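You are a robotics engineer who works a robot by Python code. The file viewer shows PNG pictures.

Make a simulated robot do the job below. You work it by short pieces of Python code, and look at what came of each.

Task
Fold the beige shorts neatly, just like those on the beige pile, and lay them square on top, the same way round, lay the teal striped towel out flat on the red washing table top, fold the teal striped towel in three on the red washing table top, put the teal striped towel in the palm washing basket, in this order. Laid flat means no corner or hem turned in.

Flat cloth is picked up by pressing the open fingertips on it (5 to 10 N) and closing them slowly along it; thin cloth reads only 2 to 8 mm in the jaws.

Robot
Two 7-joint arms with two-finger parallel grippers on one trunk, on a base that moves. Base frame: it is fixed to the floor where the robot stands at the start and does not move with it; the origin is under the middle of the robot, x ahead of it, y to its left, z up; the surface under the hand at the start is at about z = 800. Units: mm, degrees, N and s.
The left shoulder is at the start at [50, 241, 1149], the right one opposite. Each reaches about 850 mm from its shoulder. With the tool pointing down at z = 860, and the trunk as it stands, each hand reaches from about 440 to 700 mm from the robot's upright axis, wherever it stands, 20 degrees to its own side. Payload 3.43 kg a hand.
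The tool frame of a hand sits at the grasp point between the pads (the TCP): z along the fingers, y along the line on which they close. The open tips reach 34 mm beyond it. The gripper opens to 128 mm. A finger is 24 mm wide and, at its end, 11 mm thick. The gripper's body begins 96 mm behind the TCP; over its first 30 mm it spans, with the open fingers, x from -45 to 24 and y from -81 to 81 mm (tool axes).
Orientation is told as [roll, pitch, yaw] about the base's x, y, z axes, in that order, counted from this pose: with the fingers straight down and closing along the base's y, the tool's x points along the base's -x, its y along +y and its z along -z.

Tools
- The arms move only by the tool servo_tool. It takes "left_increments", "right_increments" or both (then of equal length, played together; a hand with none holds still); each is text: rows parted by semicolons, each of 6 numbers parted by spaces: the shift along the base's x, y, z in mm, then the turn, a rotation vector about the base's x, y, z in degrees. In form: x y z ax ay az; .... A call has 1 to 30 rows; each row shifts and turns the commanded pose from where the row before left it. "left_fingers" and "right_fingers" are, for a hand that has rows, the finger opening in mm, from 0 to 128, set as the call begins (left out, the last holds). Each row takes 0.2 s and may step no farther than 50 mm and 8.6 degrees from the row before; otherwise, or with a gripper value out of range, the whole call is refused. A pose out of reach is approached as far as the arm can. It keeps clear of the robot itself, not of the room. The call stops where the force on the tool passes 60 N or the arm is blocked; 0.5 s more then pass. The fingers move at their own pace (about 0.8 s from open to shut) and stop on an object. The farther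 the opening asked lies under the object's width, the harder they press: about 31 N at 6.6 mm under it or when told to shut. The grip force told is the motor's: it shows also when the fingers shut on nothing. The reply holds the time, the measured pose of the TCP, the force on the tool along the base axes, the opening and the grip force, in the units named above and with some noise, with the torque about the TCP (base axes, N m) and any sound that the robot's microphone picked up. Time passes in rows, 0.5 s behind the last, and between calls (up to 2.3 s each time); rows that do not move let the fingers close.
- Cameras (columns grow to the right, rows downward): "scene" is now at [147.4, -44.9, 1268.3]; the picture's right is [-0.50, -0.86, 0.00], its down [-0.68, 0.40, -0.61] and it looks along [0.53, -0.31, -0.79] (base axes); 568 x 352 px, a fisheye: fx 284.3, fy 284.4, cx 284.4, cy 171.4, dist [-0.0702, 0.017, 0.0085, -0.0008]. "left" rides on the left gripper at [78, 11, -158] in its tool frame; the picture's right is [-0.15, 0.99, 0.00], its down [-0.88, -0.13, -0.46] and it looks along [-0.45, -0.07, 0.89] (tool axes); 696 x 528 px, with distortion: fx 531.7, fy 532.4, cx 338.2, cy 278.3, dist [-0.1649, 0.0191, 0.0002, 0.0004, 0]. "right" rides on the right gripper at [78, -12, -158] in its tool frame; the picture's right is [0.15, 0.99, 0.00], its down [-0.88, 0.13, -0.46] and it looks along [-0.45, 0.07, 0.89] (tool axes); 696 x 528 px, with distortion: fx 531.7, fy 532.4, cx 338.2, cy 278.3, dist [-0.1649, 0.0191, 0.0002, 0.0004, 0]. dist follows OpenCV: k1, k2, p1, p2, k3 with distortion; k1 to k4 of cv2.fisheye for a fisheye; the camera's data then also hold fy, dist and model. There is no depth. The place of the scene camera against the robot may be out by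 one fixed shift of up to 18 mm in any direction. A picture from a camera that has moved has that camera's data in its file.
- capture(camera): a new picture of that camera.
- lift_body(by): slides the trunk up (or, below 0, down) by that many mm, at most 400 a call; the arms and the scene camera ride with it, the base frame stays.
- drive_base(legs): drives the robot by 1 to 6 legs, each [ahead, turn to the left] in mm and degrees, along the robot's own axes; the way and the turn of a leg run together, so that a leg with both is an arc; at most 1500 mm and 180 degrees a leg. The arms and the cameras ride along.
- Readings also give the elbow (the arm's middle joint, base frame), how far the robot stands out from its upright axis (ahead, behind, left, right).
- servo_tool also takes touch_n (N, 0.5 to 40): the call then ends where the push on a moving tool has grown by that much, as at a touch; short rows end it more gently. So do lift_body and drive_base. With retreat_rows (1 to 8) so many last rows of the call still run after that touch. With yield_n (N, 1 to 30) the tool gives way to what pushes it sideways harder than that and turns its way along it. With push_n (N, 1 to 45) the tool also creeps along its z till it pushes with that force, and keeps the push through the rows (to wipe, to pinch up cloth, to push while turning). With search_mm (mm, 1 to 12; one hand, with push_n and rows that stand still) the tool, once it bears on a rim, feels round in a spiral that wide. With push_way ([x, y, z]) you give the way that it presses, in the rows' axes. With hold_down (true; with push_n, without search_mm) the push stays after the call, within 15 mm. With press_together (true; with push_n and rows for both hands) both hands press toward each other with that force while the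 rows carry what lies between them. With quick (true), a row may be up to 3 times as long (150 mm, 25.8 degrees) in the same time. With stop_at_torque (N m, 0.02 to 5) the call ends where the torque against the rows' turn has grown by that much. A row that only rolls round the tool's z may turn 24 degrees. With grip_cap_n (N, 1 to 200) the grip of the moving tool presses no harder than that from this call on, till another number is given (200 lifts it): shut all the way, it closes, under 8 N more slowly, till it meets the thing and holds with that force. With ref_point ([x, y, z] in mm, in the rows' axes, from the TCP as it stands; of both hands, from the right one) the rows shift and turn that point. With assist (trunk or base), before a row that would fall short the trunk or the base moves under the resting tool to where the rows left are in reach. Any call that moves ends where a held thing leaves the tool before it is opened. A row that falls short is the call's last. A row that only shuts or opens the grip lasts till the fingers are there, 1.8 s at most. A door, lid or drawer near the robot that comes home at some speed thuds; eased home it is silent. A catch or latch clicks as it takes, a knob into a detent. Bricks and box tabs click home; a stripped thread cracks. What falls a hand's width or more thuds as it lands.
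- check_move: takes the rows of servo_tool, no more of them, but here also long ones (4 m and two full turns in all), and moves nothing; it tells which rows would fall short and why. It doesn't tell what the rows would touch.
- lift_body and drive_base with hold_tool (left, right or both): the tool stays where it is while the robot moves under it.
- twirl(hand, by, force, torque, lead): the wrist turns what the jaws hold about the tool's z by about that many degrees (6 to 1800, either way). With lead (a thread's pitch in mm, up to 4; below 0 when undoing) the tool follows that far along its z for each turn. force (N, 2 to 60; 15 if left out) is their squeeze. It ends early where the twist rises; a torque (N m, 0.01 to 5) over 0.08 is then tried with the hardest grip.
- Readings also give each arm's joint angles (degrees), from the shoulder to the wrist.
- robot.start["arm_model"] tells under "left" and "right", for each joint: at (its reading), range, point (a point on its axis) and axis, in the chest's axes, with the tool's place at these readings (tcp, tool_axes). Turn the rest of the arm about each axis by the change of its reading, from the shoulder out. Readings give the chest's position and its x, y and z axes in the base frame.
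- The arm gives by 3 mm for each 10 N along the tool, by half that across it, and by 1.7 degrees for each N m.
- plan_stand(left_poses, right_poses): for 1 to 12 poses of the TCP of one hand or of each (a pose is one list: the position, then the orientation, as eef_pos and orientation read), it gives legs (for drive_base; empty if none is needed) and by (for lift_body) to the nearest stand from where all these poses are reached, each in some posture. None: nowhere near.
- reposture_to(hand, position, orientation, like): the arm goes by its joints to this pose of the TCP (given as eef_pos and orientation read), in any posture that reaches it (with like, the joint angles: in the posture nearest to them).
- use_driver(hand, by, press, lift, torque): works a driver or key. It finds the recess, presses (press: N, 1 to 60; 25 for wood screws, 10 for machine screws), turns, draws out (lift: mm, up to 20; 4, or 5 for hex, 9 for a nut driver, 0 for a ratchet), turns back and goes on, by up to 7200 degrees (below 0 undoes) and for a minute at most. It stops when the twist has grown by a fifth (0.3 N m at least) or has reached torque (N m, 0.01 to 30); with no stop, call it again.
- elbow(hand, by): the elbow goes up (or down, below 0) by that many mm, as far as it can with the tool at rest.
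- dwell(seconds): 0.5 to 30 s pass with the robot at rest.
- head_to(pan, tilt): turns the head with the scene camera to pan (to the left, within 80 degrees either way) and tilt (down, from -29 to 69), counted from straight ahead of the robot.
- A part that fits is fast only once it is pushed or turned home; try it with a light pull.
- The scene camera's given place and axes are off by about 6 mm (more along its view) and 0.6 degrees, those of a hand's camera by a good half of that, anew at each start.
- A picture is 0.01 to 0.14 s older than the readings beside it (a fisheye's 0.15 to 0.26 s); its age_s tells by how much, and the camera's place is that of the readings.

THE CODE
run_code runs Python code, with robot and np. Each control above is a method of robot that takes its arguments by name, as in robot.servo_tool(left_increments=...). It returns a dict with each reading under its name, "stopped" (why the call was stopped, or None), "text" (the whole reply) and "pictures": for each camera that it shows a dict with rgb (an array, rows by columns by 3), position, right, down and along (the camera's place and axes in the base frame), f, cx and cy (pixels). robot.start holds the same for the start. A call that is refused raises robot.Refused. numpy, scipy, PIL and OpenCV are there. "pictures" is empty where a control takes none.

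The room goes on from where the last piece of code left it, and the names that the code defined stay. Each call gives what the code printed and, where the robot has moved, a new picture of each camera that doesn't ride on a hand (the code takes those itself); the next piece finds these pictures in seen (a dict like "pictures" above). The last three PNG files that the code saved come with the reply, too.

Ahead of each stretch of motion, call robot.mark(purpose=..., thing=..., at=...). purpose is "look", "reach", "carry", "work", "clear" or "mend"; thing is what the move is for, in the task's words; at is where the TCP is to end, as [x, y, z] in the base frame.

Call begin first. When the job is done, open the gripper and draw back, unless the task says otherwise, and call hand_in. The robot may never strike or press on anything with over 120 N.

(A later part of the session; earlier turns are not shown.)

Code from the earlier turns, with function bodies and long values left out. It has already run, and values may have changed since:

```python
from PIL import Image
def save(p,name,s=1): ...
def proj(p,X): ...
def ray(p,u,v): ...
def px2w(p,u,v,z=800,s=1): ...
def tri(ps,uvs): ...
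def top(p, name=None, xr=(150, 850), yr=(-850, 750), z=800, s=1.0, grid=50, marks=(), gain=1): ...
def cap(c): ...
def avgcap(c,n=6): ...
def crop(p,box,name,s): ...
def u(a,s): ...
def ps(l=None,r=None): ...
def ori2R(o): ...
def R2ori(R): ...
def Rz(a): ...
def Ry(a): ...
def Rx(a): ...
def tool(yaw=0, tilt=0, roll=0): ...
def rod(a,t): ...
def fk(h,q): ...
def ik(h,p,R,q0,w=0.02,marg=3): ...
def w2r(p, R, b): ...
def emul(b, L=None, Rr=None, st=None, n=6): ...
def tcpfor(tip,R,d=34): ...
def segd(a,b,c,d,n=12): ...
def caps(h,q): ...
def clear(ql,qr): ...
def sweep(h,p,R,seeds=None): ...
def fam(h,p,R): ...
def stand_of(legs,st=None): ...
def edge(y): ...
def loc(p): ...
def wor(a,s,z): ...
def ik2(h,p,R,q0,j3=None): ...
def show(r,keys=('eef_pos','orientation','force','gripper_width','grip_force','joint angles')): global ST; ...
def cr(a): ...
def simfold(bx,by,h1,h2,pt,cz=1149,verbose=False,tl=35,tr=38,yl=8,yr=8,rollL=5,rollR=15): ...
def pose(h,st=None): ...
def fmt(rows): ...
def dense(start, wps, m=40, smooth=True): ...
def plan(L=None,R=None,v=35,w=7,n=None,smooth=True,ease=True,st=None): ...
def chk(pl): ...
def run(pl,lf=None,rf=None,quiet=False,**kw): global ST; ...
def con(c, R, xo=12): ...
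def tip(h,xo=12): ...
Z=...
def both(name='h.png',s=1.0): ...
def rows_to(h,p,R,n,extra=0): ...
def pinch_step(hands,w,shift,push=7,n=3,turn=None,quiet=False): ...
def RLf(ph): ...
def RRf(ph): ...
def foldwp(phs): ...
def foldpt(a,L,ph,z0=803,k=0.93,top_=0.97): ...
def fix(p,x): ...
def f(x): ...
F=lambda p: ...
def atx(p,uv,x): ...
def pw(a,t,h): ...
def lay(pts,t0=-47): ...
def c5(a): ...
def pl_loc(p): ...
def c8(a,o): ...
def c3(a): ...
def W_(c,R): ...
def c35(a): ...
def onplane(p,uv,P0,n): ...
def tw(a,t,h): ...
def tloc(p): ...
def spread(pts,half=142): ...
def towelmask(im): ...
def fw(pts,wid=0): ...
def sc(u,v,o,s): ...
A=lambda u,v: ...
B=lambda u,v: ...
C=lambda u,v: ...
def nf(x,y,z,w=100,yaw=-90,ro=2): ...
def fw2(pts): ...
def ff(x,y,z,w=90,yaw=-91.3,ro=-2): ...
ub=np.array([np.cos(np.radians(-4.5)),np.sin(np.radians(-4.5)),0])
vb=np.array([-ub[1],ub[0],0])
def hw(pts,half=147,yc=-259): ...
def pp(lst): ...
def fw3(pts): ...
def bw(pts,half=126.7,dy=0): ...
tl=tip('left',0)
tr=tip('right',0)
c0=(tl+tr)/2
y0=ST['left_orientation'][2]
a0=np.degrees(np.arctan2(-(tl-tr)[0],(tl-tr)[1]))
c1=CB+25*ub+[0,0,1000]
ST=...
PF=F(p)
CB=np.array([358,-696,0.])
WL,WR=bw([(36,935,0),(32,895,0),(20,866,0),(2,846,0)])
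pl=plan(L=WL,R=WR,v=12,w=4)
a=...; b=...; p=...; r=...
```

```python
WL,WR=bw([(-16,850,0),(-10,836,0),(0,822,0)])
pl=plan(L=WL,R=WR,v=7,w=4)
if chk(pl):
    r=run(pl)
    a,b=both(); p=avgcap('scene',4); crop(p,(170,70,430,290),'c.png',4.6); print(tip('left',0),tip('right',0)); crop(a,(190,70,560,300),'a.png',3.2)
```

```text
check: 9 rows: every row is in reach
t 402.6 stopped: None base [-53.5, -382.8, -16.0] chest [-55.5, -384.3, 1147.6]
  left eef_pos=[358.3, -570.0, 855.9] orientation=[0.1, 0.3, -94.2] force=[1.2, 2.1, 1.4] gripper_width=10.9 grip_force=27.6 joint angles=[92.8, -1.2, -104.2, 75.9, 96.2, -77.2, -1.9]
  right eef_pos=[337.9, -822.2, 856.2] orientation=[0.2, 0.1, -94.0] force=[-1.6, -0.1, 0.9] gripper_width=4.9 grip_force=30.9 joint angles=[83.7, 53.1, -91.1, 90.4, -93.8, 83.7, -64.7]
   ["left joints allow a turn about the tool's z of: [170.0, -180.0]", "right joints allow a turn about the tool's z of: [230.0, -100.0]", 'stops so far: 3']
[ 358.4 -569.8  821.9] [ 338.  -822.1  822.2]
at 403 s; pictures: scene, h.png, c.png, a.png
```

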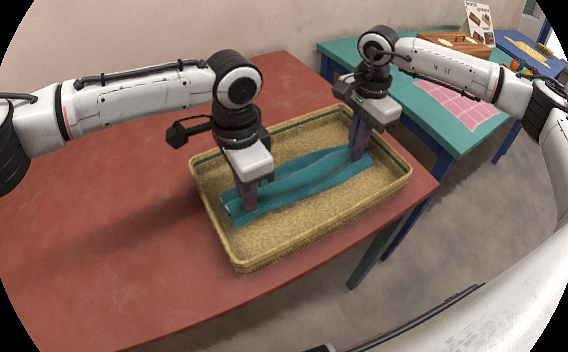

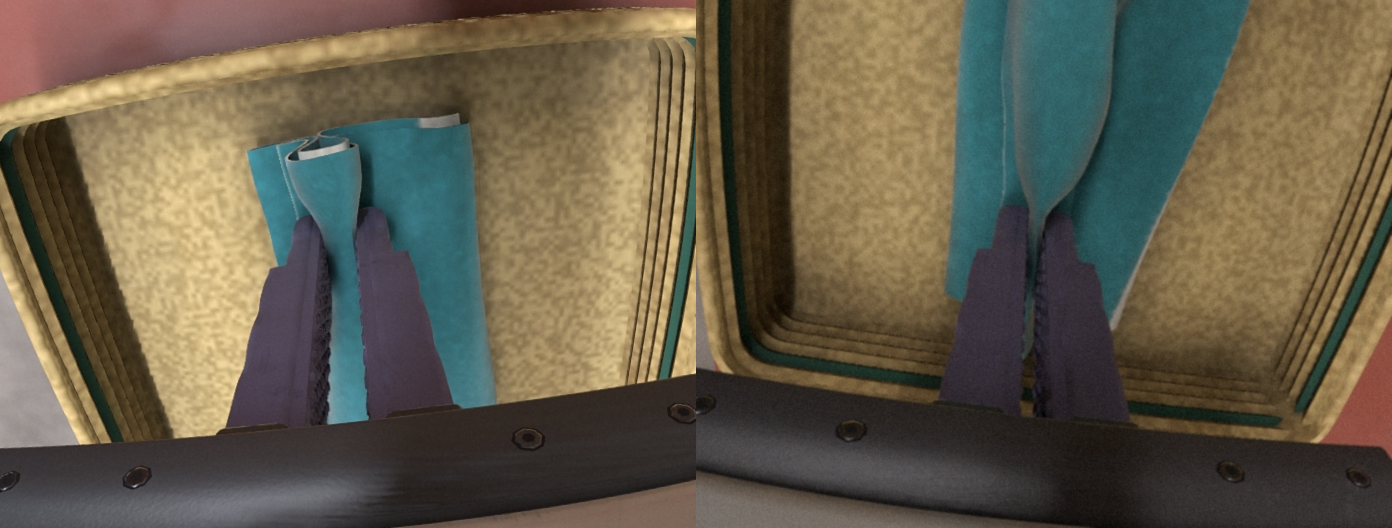

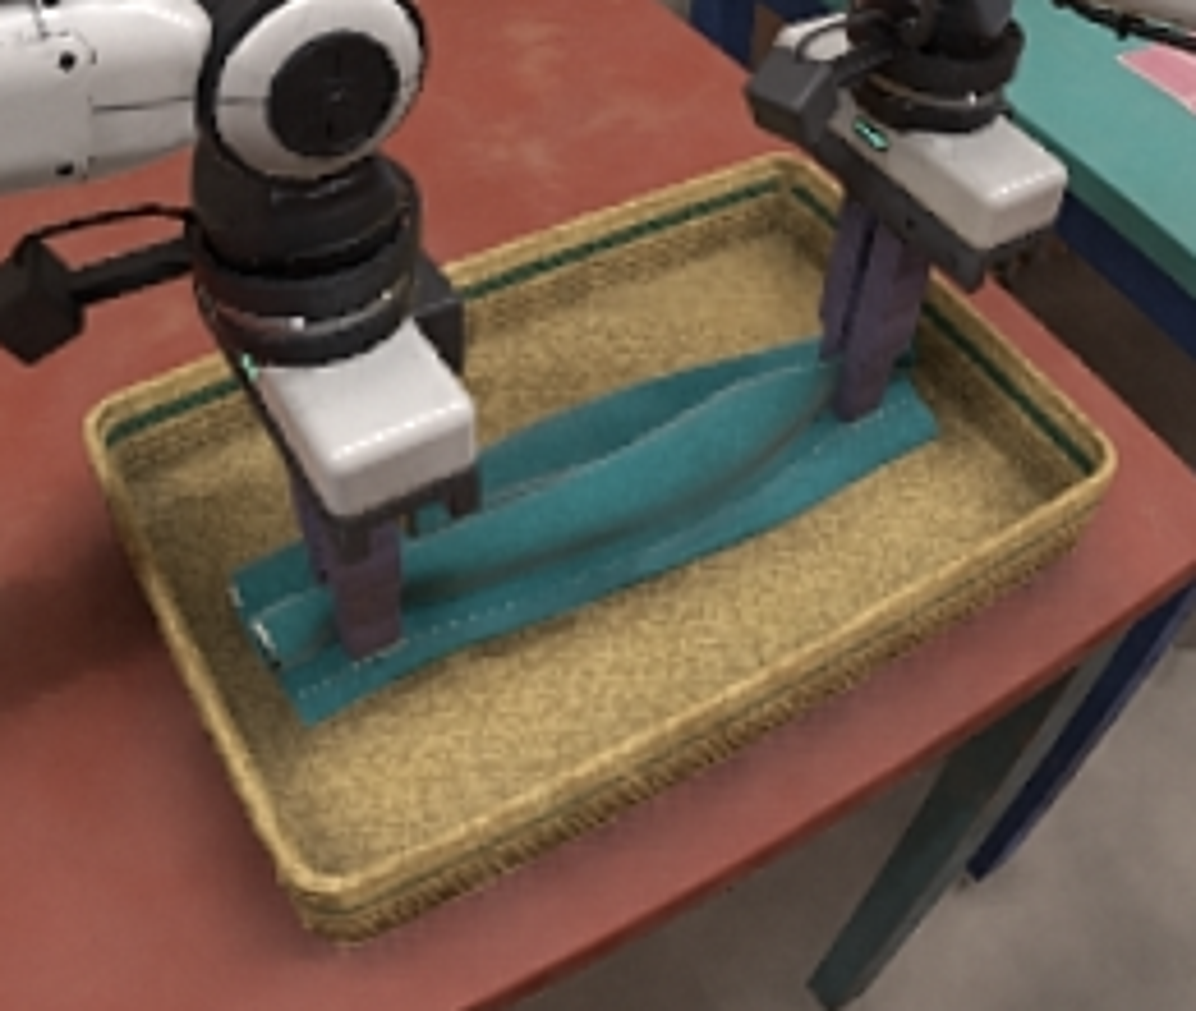

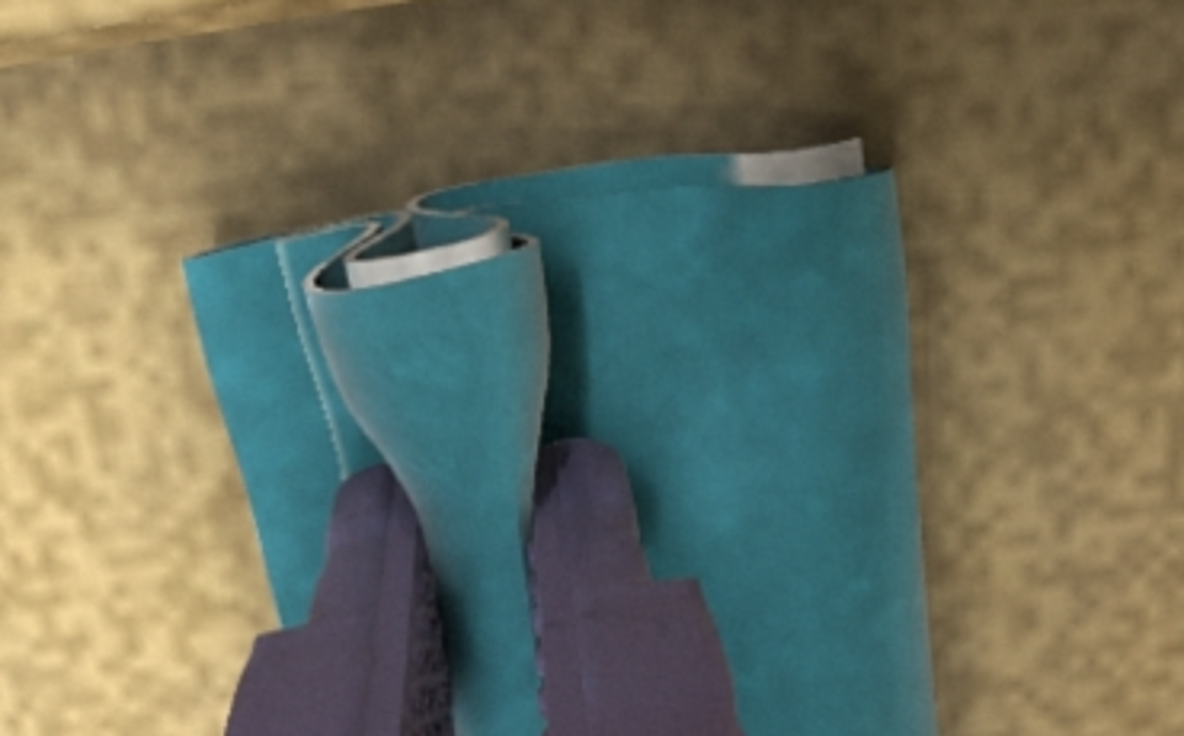

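```python
robot.mark(purpose='work',thing='teal striped towel',at=[348,-696,844])
r=run({'left':Z(8),'right':Z(8)},push_n=5,push_way=[0,0,-1]); print(tip('left',0),tip('right',0)); q=[both()]
r=pinch_step(['left','right'],30,0,push=5,n=2,quiet=True); r=pinch_step(['left','right'],50,0,push=5,n=2,quiet=True); print(tip('left',0),tip('right',0)); q.append(both())
Image.fromarray(np.vstack([np.hstack([x['rgb'][20:420] for x in y]) for y in q])).save('q.png')
p=avgcap('scene',4); crop(p,(170,70,430,290),'c.png',4.6)
```

```text
t 404.7 stopped: None base [-53.4, -382.8, -16.0] chest [-55.6, -384.1, 1147.6]
  left eef_pos=[357.8, -569.8, 847.0] orientation=[0.1, 0.3, -94.2] force=[-1.1, 1.7, 0.7] gripper_width=10.9 grip_force=28.3 joint angles=[91.8, -1.3, -104.7, 75.8, 95.4, -76.5, -1.8]
  right eef_pos=[339.0, -821.5, 850.8] orientation=[0.4, 0.2, -93.9] force=[-0.5, 0.4, 3.5] gripper_width=4.9 grip_force=30.8 joint angles=[83.1, 52.9, -91.2, 90.2, -94.2, 82.9, -64.7]
   ["left joints allow a turn about the tool's z of: [170.0, -170.0]", "right joints allow a turn about the tool's z of: [230.0, -100.0]", 'stops so far: 3']
[ 357.9 -569.6  813. ] [ 339.2 -821.4  816.8]
[ 357.5 -569.8  810.1] [ 338.4 -822.1  809.6]
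at 407 s; pictures: scene, h.png, q.png, c.png
```

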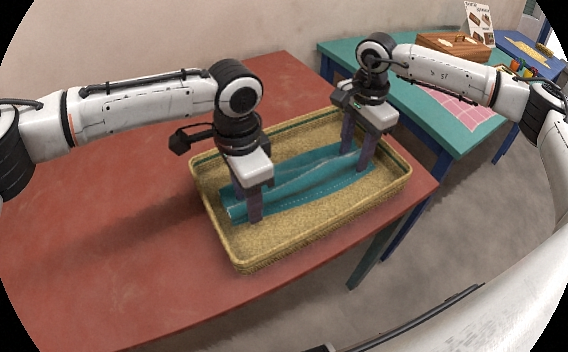

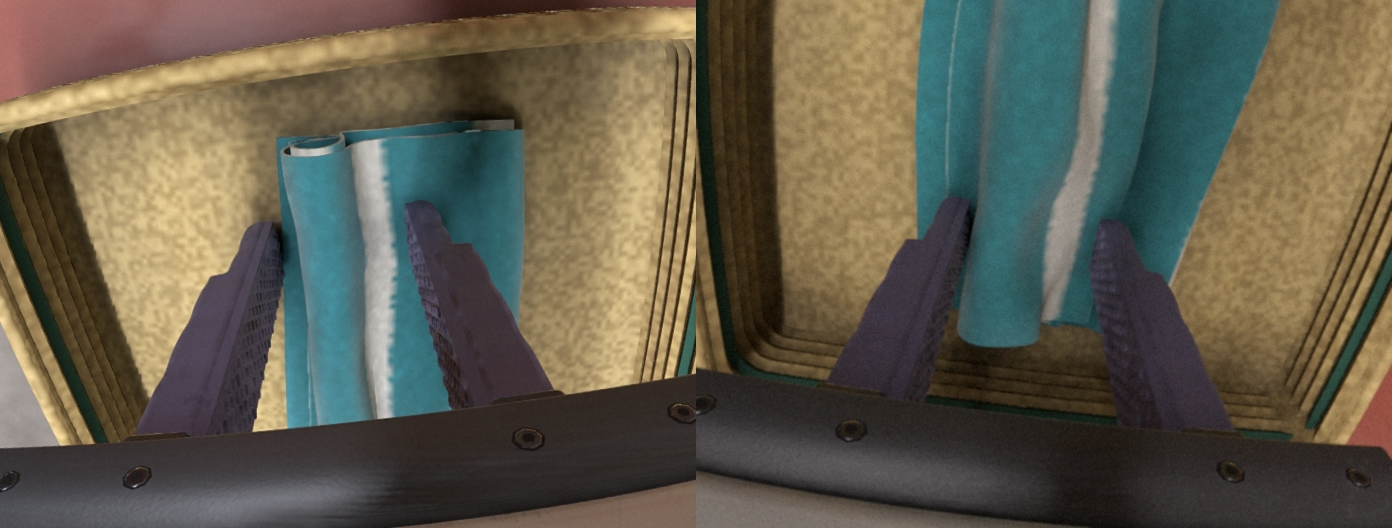

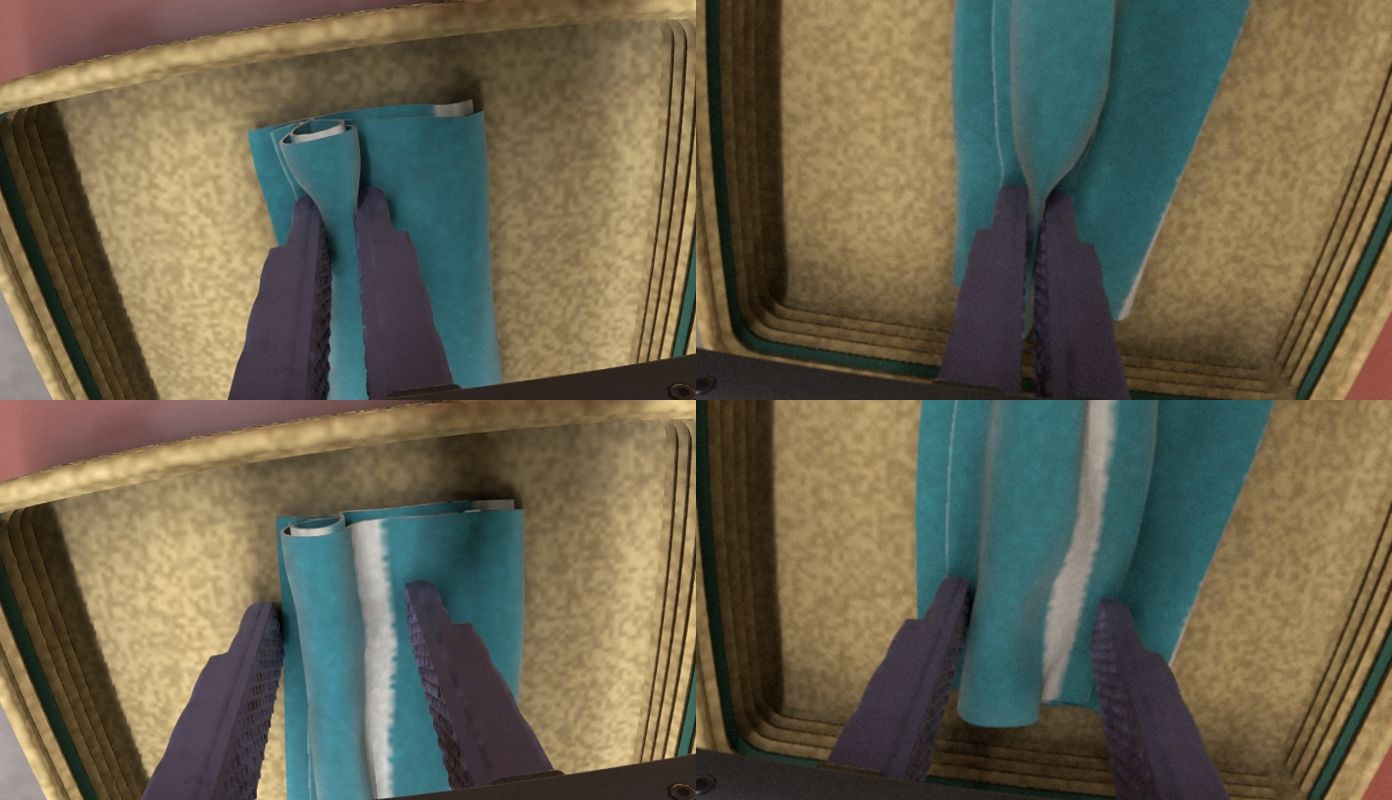

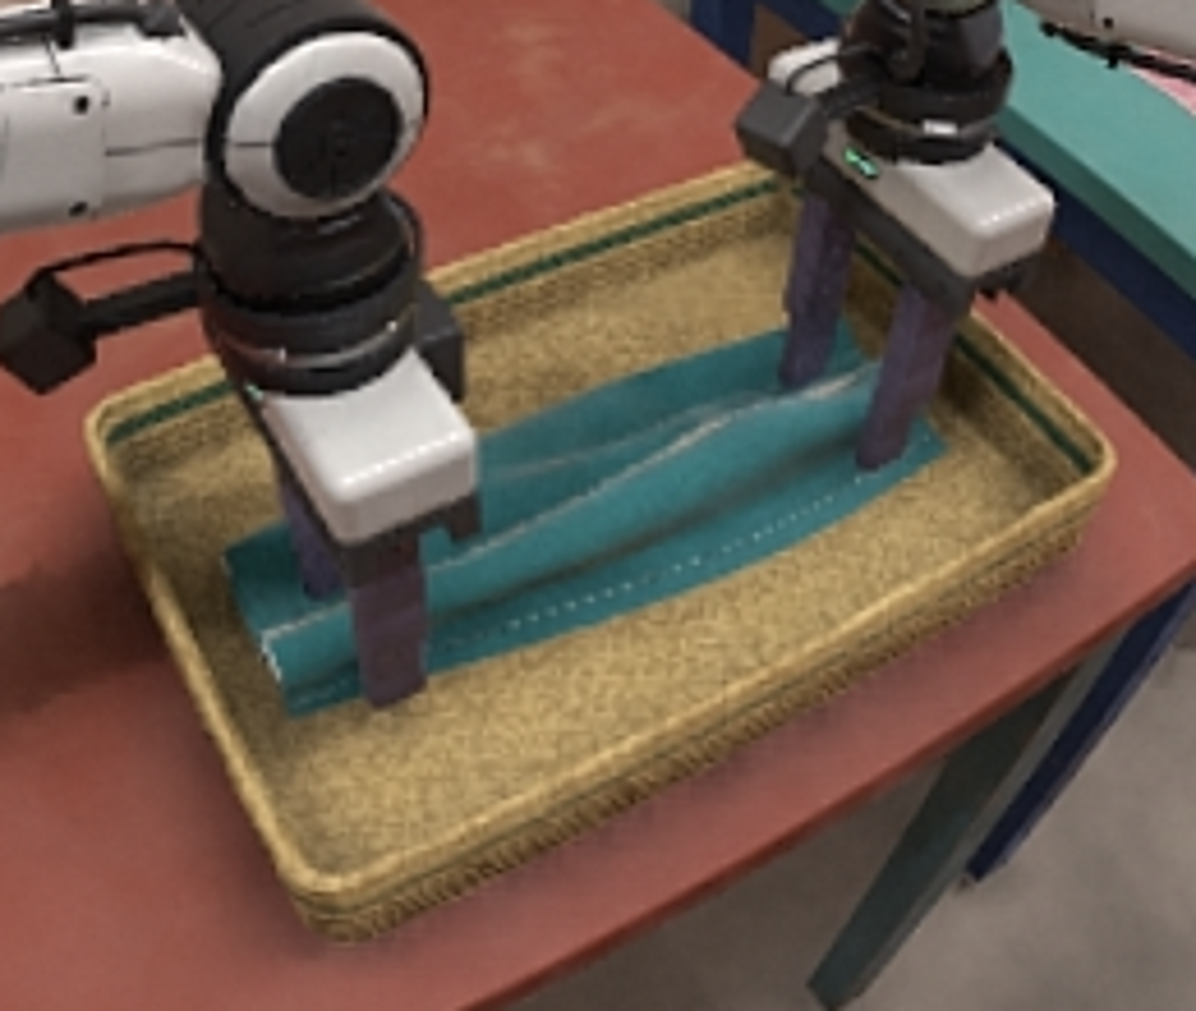

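```python
a=avgcap('left',4); b=avgcap('right',4)
top(a,'c1.png',xr=(260,480),yr=(-660,-510),s=4,grid=10,z=811); top(b,'d1.png',xr=(240,460),yr=(-880,-730),s=4,grid=10,z=811,gain=1.3)
Image.fromarray(np.hstack([np.array(Image.open('c1.png')),np.array(Image.open('d1.png'))])).save('e.png'); crop(a,(230,90,560,330),'a.png',3.6); Image.open('e.png').copy().save('e.png'); show(ST)
```

```text
t 407.5 stopped: None base [-53.4, -382.8, -16.0] chest [-56.1, -384.0, 1147.7]
  left eef_pos=[357.3, -570.0, 844.1] orientation=[0.3, 0.3, -94.2] force=[0.7, 0.2, 5.1] gripper_width=49.9 grip_force=0.1 joint angles=[91.5, -1.5, -104.9, 75.7, 95.0, -76.3, -1.6]
  right eef_pos=[338.2, -821.8, 843.6] orientation=[0.4, -0.4, -94.4] force=[-1.7, -0.5, 4.4] gripper_width=49.7 grip_force=0.1 joint angles=[82.4, 52.7, -91.5, 90.2, -95.1, 82.2, -63.9]
   ["left joints allow a turn about the tool's z of: [170.0, -170.0]", "right joints allow a turn about the tool's z of: [230.0, -100.0]", 'stops so far: 3']
at 407 s; pictures: d1.png, a.png, e.png
```

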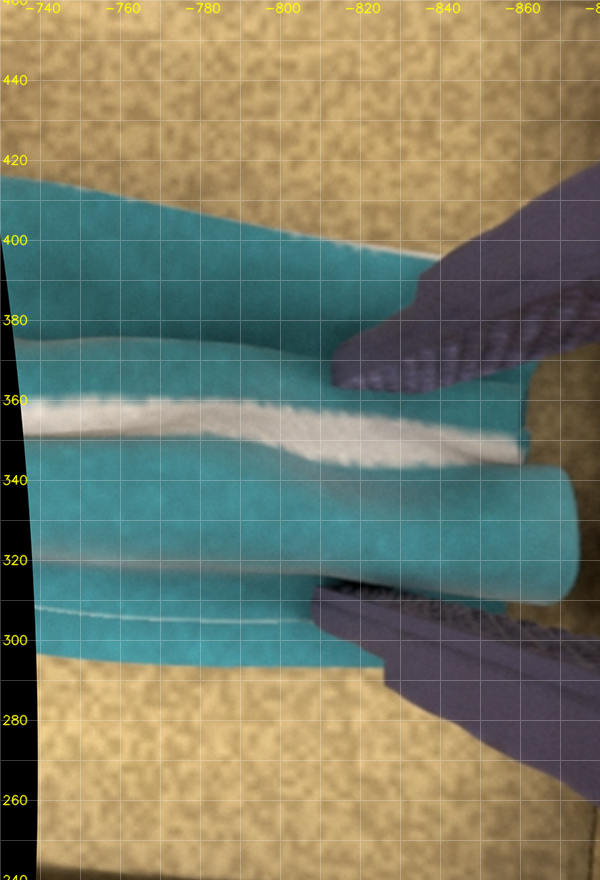

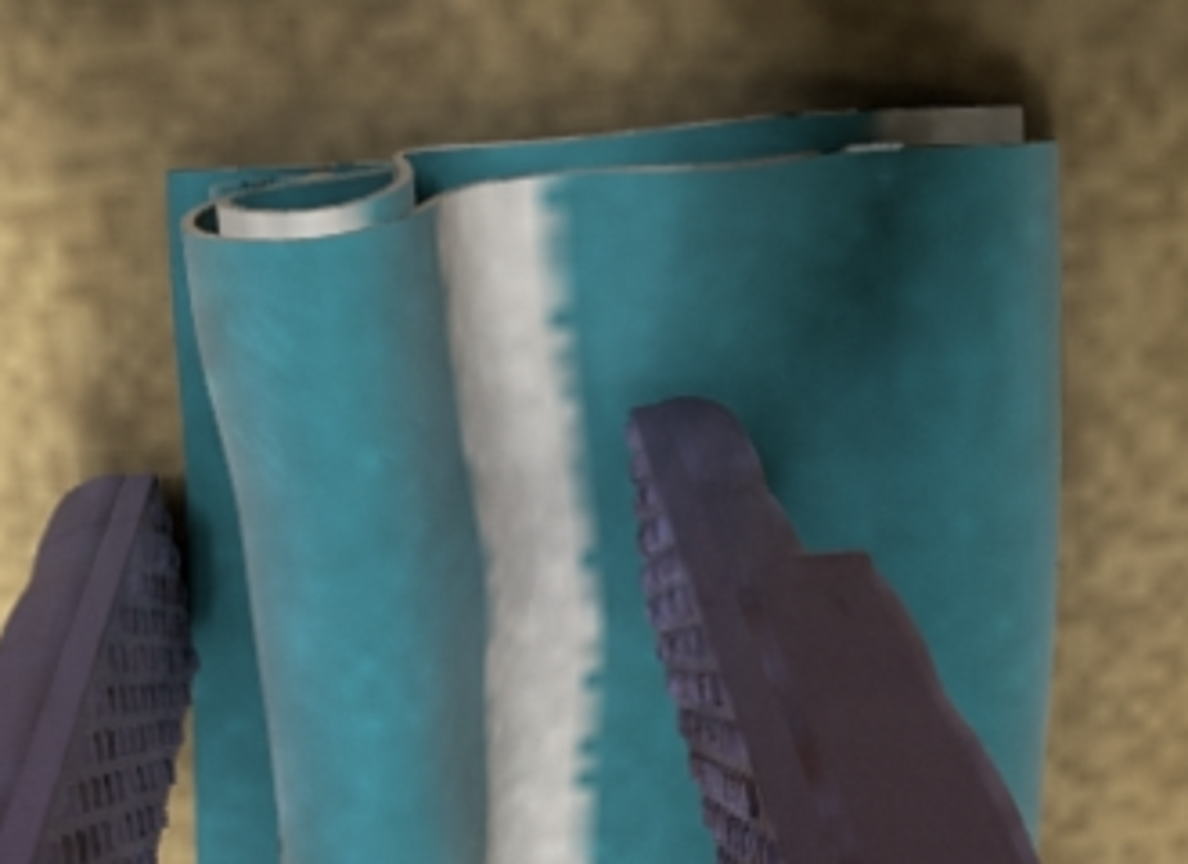

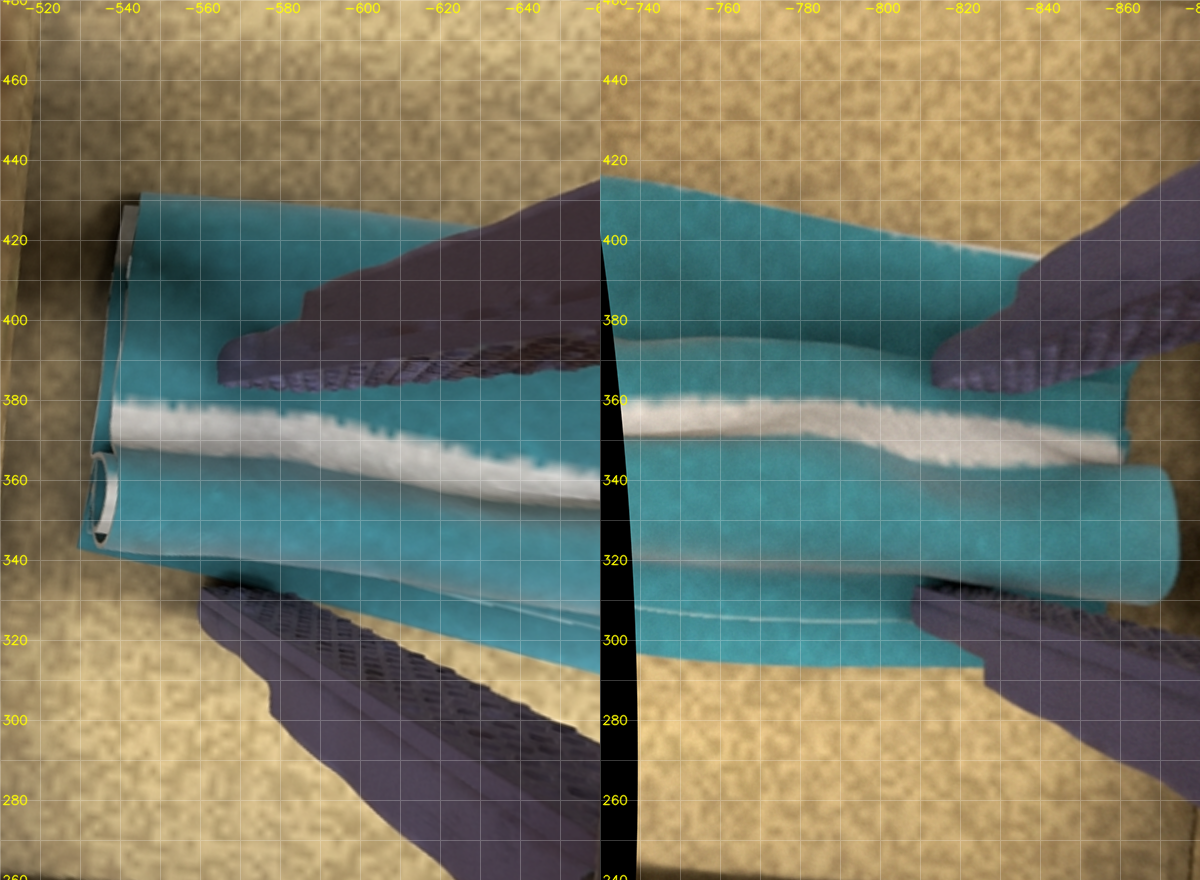

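```python
robot.mark(purpose='mend',thing='teal striped towel',at=[354,-570,844])
R=tool(-95,0,0.6)
r=run(plan(L=[W_([357.5,-570,818],R)],v=8,w=3),quiet=True)
pl=plan(L=[W_([368,-571,817],R)],v=6,w=3)
r=run({'left':np.vstack([pl['left'],Z(1)])},lf=32,quiet=True)
r=run(plan(L=[W_([368,-571,813],R)],v=6,w=3),quiet=True)
r=run({'left':Z(6),'right':Z(6)},push_n=7,push_way=[0,0,-1]); print(tip('left',0),tip('right',0)); q=[both()]
def spread_step(wl,wr,sl,sr,push=7,n=2):
    pl={}
    for h,s_ in (('left',sl),('right',sr)):
        rows=np.zeros((n,6)); rows[0,:3]=s_*ub; pl[h]=rows
    return run(pl,lf=wl,rf=wr,push_n=push,push_way=[0,0,-1])
if ST['left_force'][2]>4 and ST['right_force'][2]>4:
    r=spread_step(52,68,-4,0); q.append(both())
Image.fromarray(np.vstack([np.hstack([x['rgb'][20:420] for x in y]) for y in q])).save('q.png')
```

```text
t 411.0 stopped: None base [-53.4, -382.8, -16.0] chest [-56.3, -383.8, 1147.6]
  left eef_pos=[367.8, -571.2, 843.8] orientation=[1.0, -0.1, -95.0] force=[-0.2, 1.4, 7.1] gripper_width=31.7 grip_force=0.0 joint angles=[91.0, -1.3, -104.5, 74.3, 94.1, -76.2, -3.7]
  right eef_pos=[338.6, -821.6, 843.1] orientation=[0.7, -0.5, -94.5] force=[-1.1, -1.0, 7.2] gripper_width=49.9 grip_force=0.0 joint angles=[82.3, 52.7, -91.5, 90.4, -95.5, 82.0, -63.7]
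   ["left joints allow a turn about the tool's z of: [160.0, -180.0]", "right joints allow a turn about the tool's z of: [230.0, -100.0]", 'stops so far: 3']
[ 368.4 -571.3  809.8] [ 339.  -821.9  809.1]
t 411.9 stopped: None base [-53.5, -382.8, -16.0] chest [-56.4, -383.8, 1147.6]
  left eef_pos=[363.1, -571.2, 843.5] orientation=[1.3, -0.1, -95.0] force=[-0.7, 1.5, 5.8] gripper_width=51.7 grip_force=0.0 joint angles=[91.2, -1.2, -104.6, 75.5, 93.6, -76.0, -2.5]
  right eef_pos=[338.6, -821.5, 843.1] orientation=[0.6, -0.3, -94.2] force=[-1.9, -1.0, 7.1] gripper_width=67.6 grip_force=0.0 joint angles=[82.3, 52.7, -91.5, 90.1, -95.2, 82.0, -64.2]
   ["left joints allow a turn about the tool's z of: [160.0, -170.0]", "right joints allow a turn about the tool's z of: [230.0, -100.0]", 'stops so far: 3']
at 412 s; pictures: scene, h.png, q.png
```

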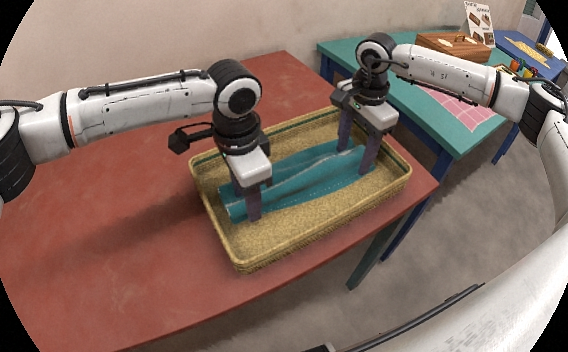

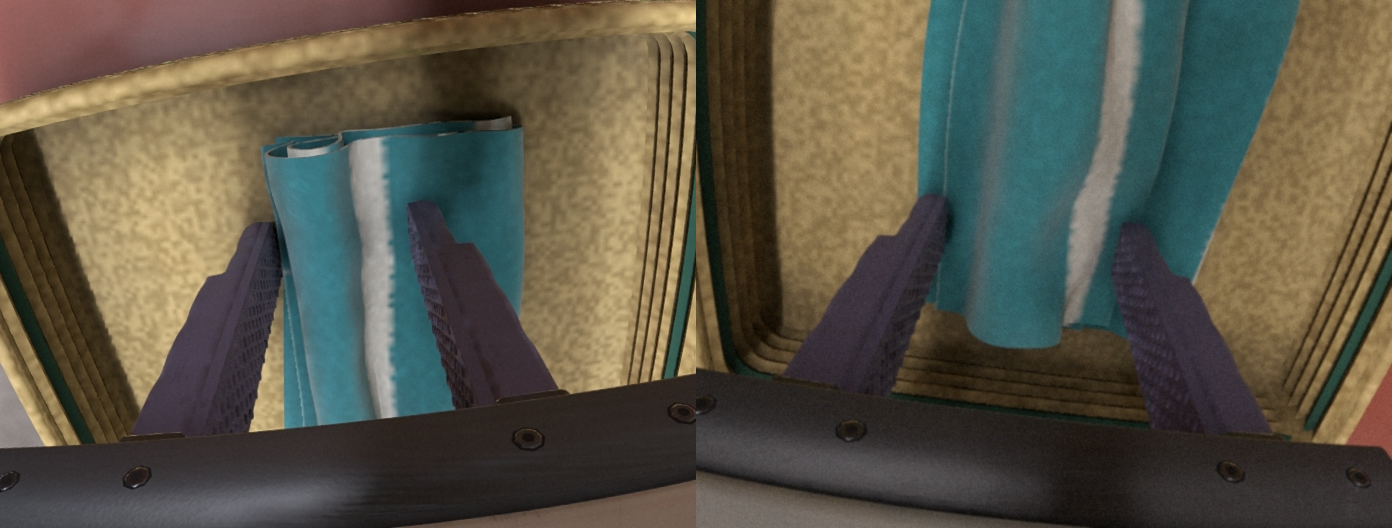

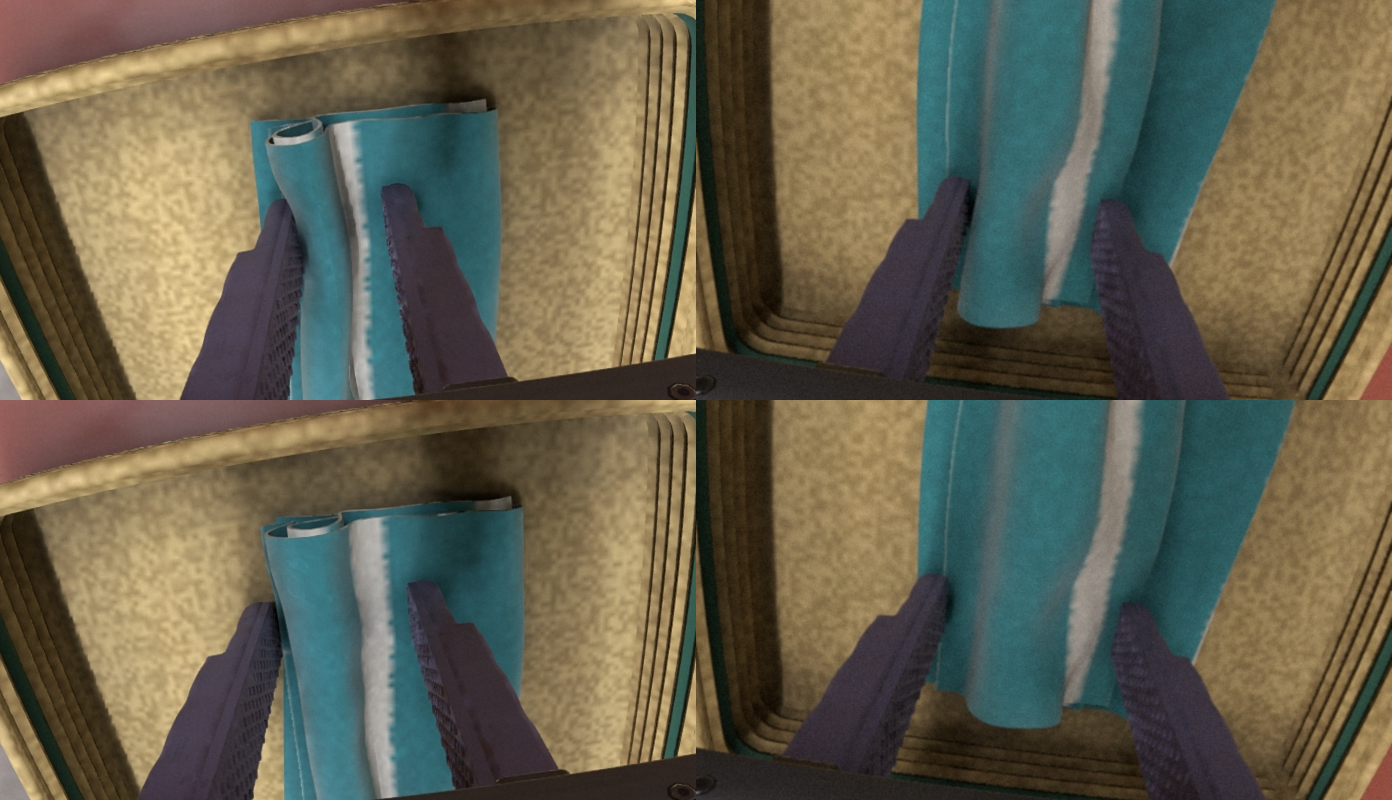

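```python
a=avgcap('left',6); b=avgcap('right',6); p=avgcap('scene',8); PF=F(p)
crop(a,(250,100,540,200),'a.png',4.6); 
im=Image.fromarray(np.clip(b['rgb']*1.5,0,255).astype(np.uint8)).crop((190,0,640,400)).resize((1125,1000),Image.BICUBIC); im.save('b.png')
crop(p,(205,125,390,235),'c.png',6.5)
print(ST['left_moment'],ST['right_moment'],ST['left_force'],ST['right_force'])
```

```text
[-0.12, 0.04, 0.22] [0.06, -0.5, 0.13] [-0.7, 1.5, 5.8] [-1.9, -1.0, 7.1]
at 412 s; pictures: a.png, b.png, c.png
```

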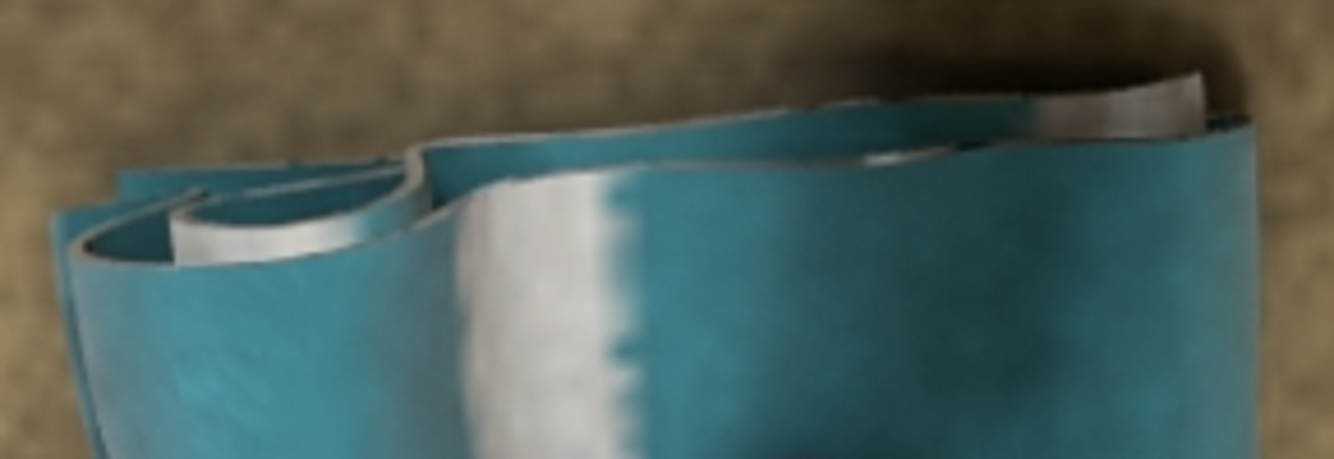

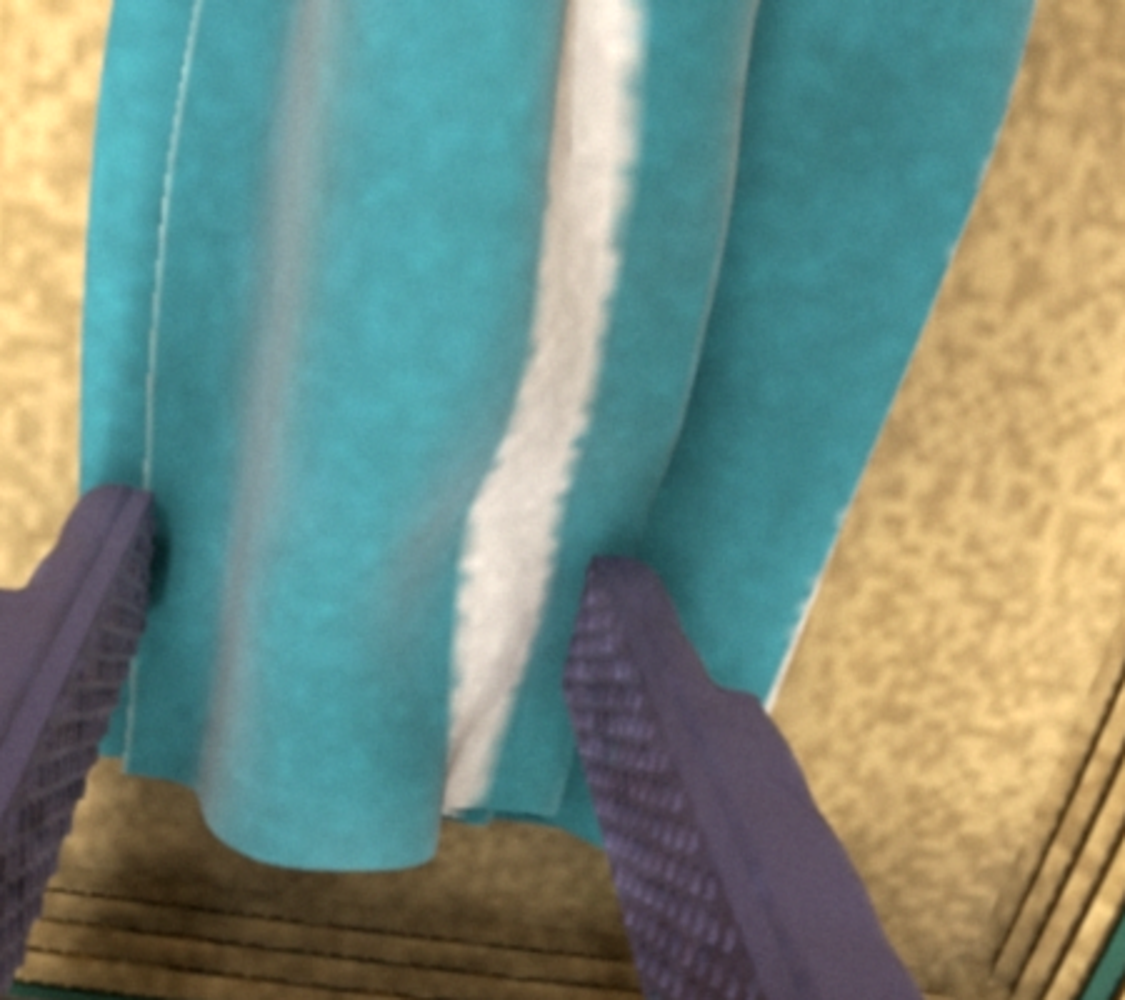

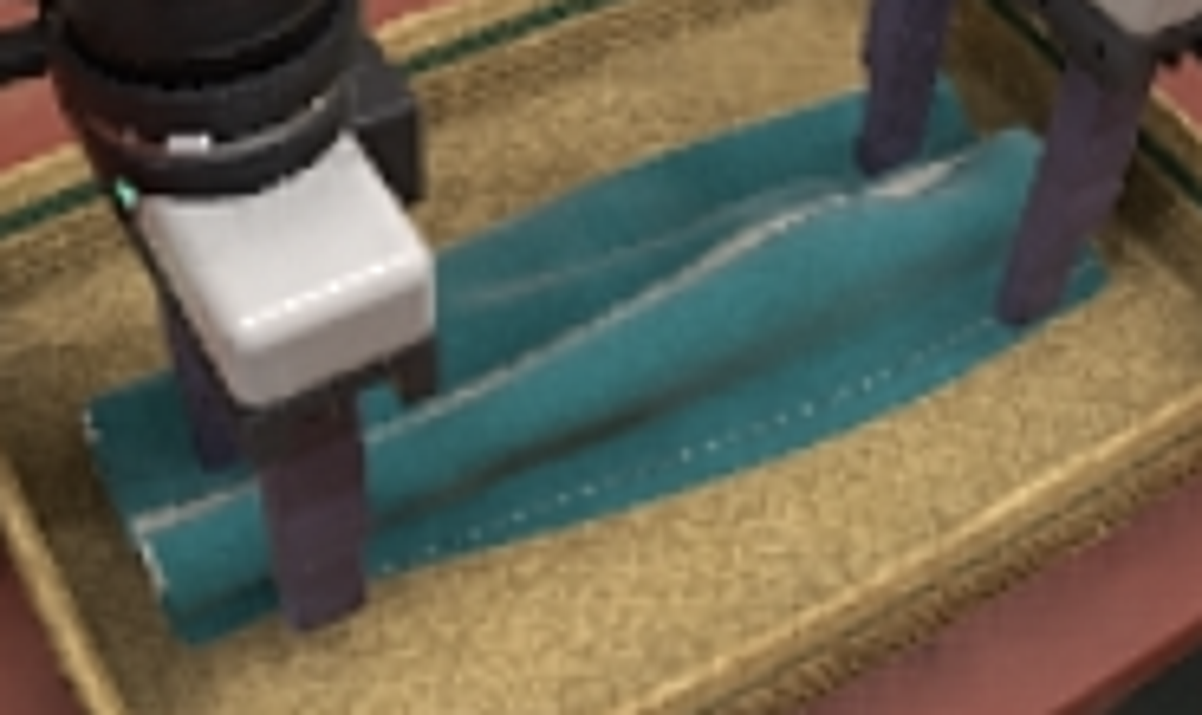

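```python
robot.mark(purpose='mend',thing='teal striped towel',at=[358,-696,842])
RL6=tool(-95,0,6); RR6=tool(-94.5,0,5); RL0=tool(-95,0,0.3); RR0=tool(-94.5,0,0)
r=run(plan(L=[W_([363,-571,819],RL6)],R=[W_([338.5,-821.5,819],RR6)],v=8,w=4),quiet=True)
pl=plan(L=[W_([380.5,-572.5,818],RL6)],R=[W_([350,-822.5,818.5],RR6)],v=8,w=4)
r=run(pl,lf=63,rf=73,quiet=True)
r=run(plan(L=[W_([380.5,-572.5,812],RL0)],R=[W_([350,-822.5,812],RR0)],v=6,w=3),quiet=True)
r=run({'left':Z(7),'right':Z(7)},push_n=8,push_way=[0,0,-1]); print(tip('left',0),tip('right',0),ST['left_moment'],ST['right_moment']); q=[both()]
```

```text
t 417.0 stopped: None base [-53.4, -382.8, -16.0] chest [-56.4, -383.8, 1147.6]
  left eef_pos=[381.0, -572.8, 843.0] orientation=[0.9, -0.1, -94.9] force=[-1.5, 0.8, 9.8] gripper_width=62.7 grip_force=0.1 joint angles=[90.1, -1.6, -103.6, 70.9, 93.7, -77.0, -6.5]
  right eef_pos=[350.1, -822.5, 842.0] orientation=[0.4, 0.0, -94.7] force=[-1.0, -1.3, 6.4] gripper_width=72.8 grip_force=0.0 joint angles=[81.9, 50.6, -90.9, 86.6, -94.8, 82.3, -65.2]
   ["left joints allow a turn about the tool's z of: [160.0, -180.0]", "right joints allow a turn about the tool's z of: [240.0, -100.0]", 'stops so far: 3']
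[ 381.5 -572.9  809. ] [ 350.3 -822.5  808. ] [0.0, -0.28, 0.16] [-0.16, -0.24, 0.1]
at 417 s; pictures: scene, h.png
```

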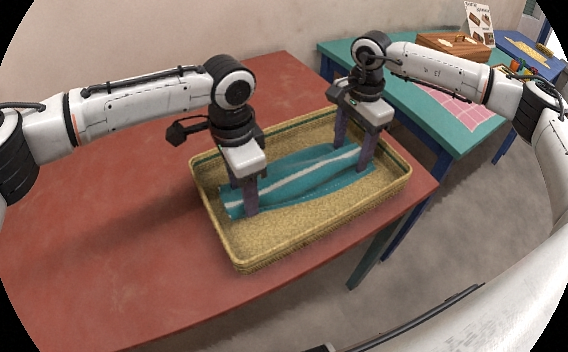

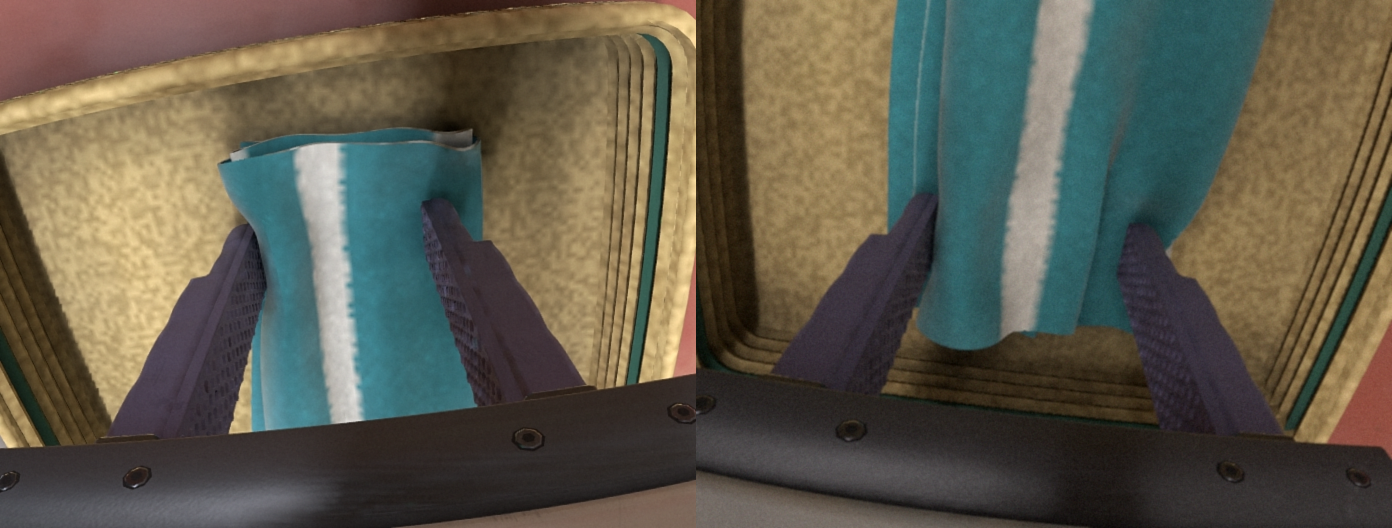

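```python
def lean(dl,dr,push=8,n=3):
    pl={}
    for h,d in (('left',dl),('right',dr)):
        rows=np.zeros((n,6)); rows[0,3:]=-d*vb; pl[h]=rows
    return run(pl,push_n=push,push_way=[0,0,-1])
r=lean(1.0,1.2); print(tip('left',0),tip('right',0),ST['left_moment'],ST['right_moment']); q=[both()]
r=spread_step(81,89,-4,0,push=8); print(tip('left',0),tip('right',0),ST['left_moment'],ST['right_moment']); q.append(both())
Image.fromarray(np.vstack([np.hstack([x['rgb'][20:440] for x in y]) for y in q])).save('q.png')
p=avgcap('scene',4); crop(p,(190,100,415,260),'c.png',5.2)
```

```text
t 417.7 stopped: None base [-53.4, -382.8, -16.0] chest [-56.2, -383.8, 1147.6]
  left eef_pos=[380.6, -572.7, 843.0] orientation=[1.7, -0.2, -94.9] force=[0.0, 0.4, 5.7] gripper_width=62.9 grip_force=0.0 joint angles=[90.3, -1.4, -103.8, 71.9, 93.1, -76.6, -5.5]
  right eef_pos=[350.0, -822.5, 842.2] orientation=[0.8, 0.0, -94.7] force=[-1.6, -0.4, 7.7] gripper_width=72.8 grip_force=0.1 joint angles=[81.9, 51.0, -90.8, 87.2, -95.0, 82.0, -65.0]
   ["left joints allow a turn about the tool's z of: [160.0, -180.0]", "right joints allow a turn about the tool's z of: [240.0, -100.0]", 'stops so far: 3']
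[ 381.6 -572.9  809. ] [ 350.5 -822.5  808.2] [0.04, -0.03, 0.12] [-0.11, -0.05, 0.11]
t 418.8 stopped: None base [-53.4, -382.8, -16.0] chest [-56.2, -383.7, 1147.6]
  left eef_pos=[377.8, -572.5, 842.7] orientation=[1.6, -0.3, -94.8] force=[1.7, 0.2, 6.3] gripper_width=80.6 grip_force=0.0 joint angles=[90.3, -1.3, -103.8, 72.6, 92.9, -76.5, -4.9]
  right eef_pos=[350.9, -821.9, 842.4] orientation=[1.0, -0.1, -94.6] force=[-0.8, 0.1, 8.4] gripper_width=88.7 grip_force=0.0 joint angles=[81.9, 50.9, -90.8, 87.2, -95.2, 81.9, -64.9]
   ["left joints allow a turn about the tool's z of: [160.0, -180.0]", "right joints allow a turn about the tool's z of: [240.0, -100.0]", 'stops so far: 3']
[ 378.7 -572.8  808.7] [ 351.5 -822.   808.4] [-0.09, 0.25, 0.06] [-0.18, -0.05, -0.01]
at 419 s; pictures: scene, h.png, q.png, c.png
```

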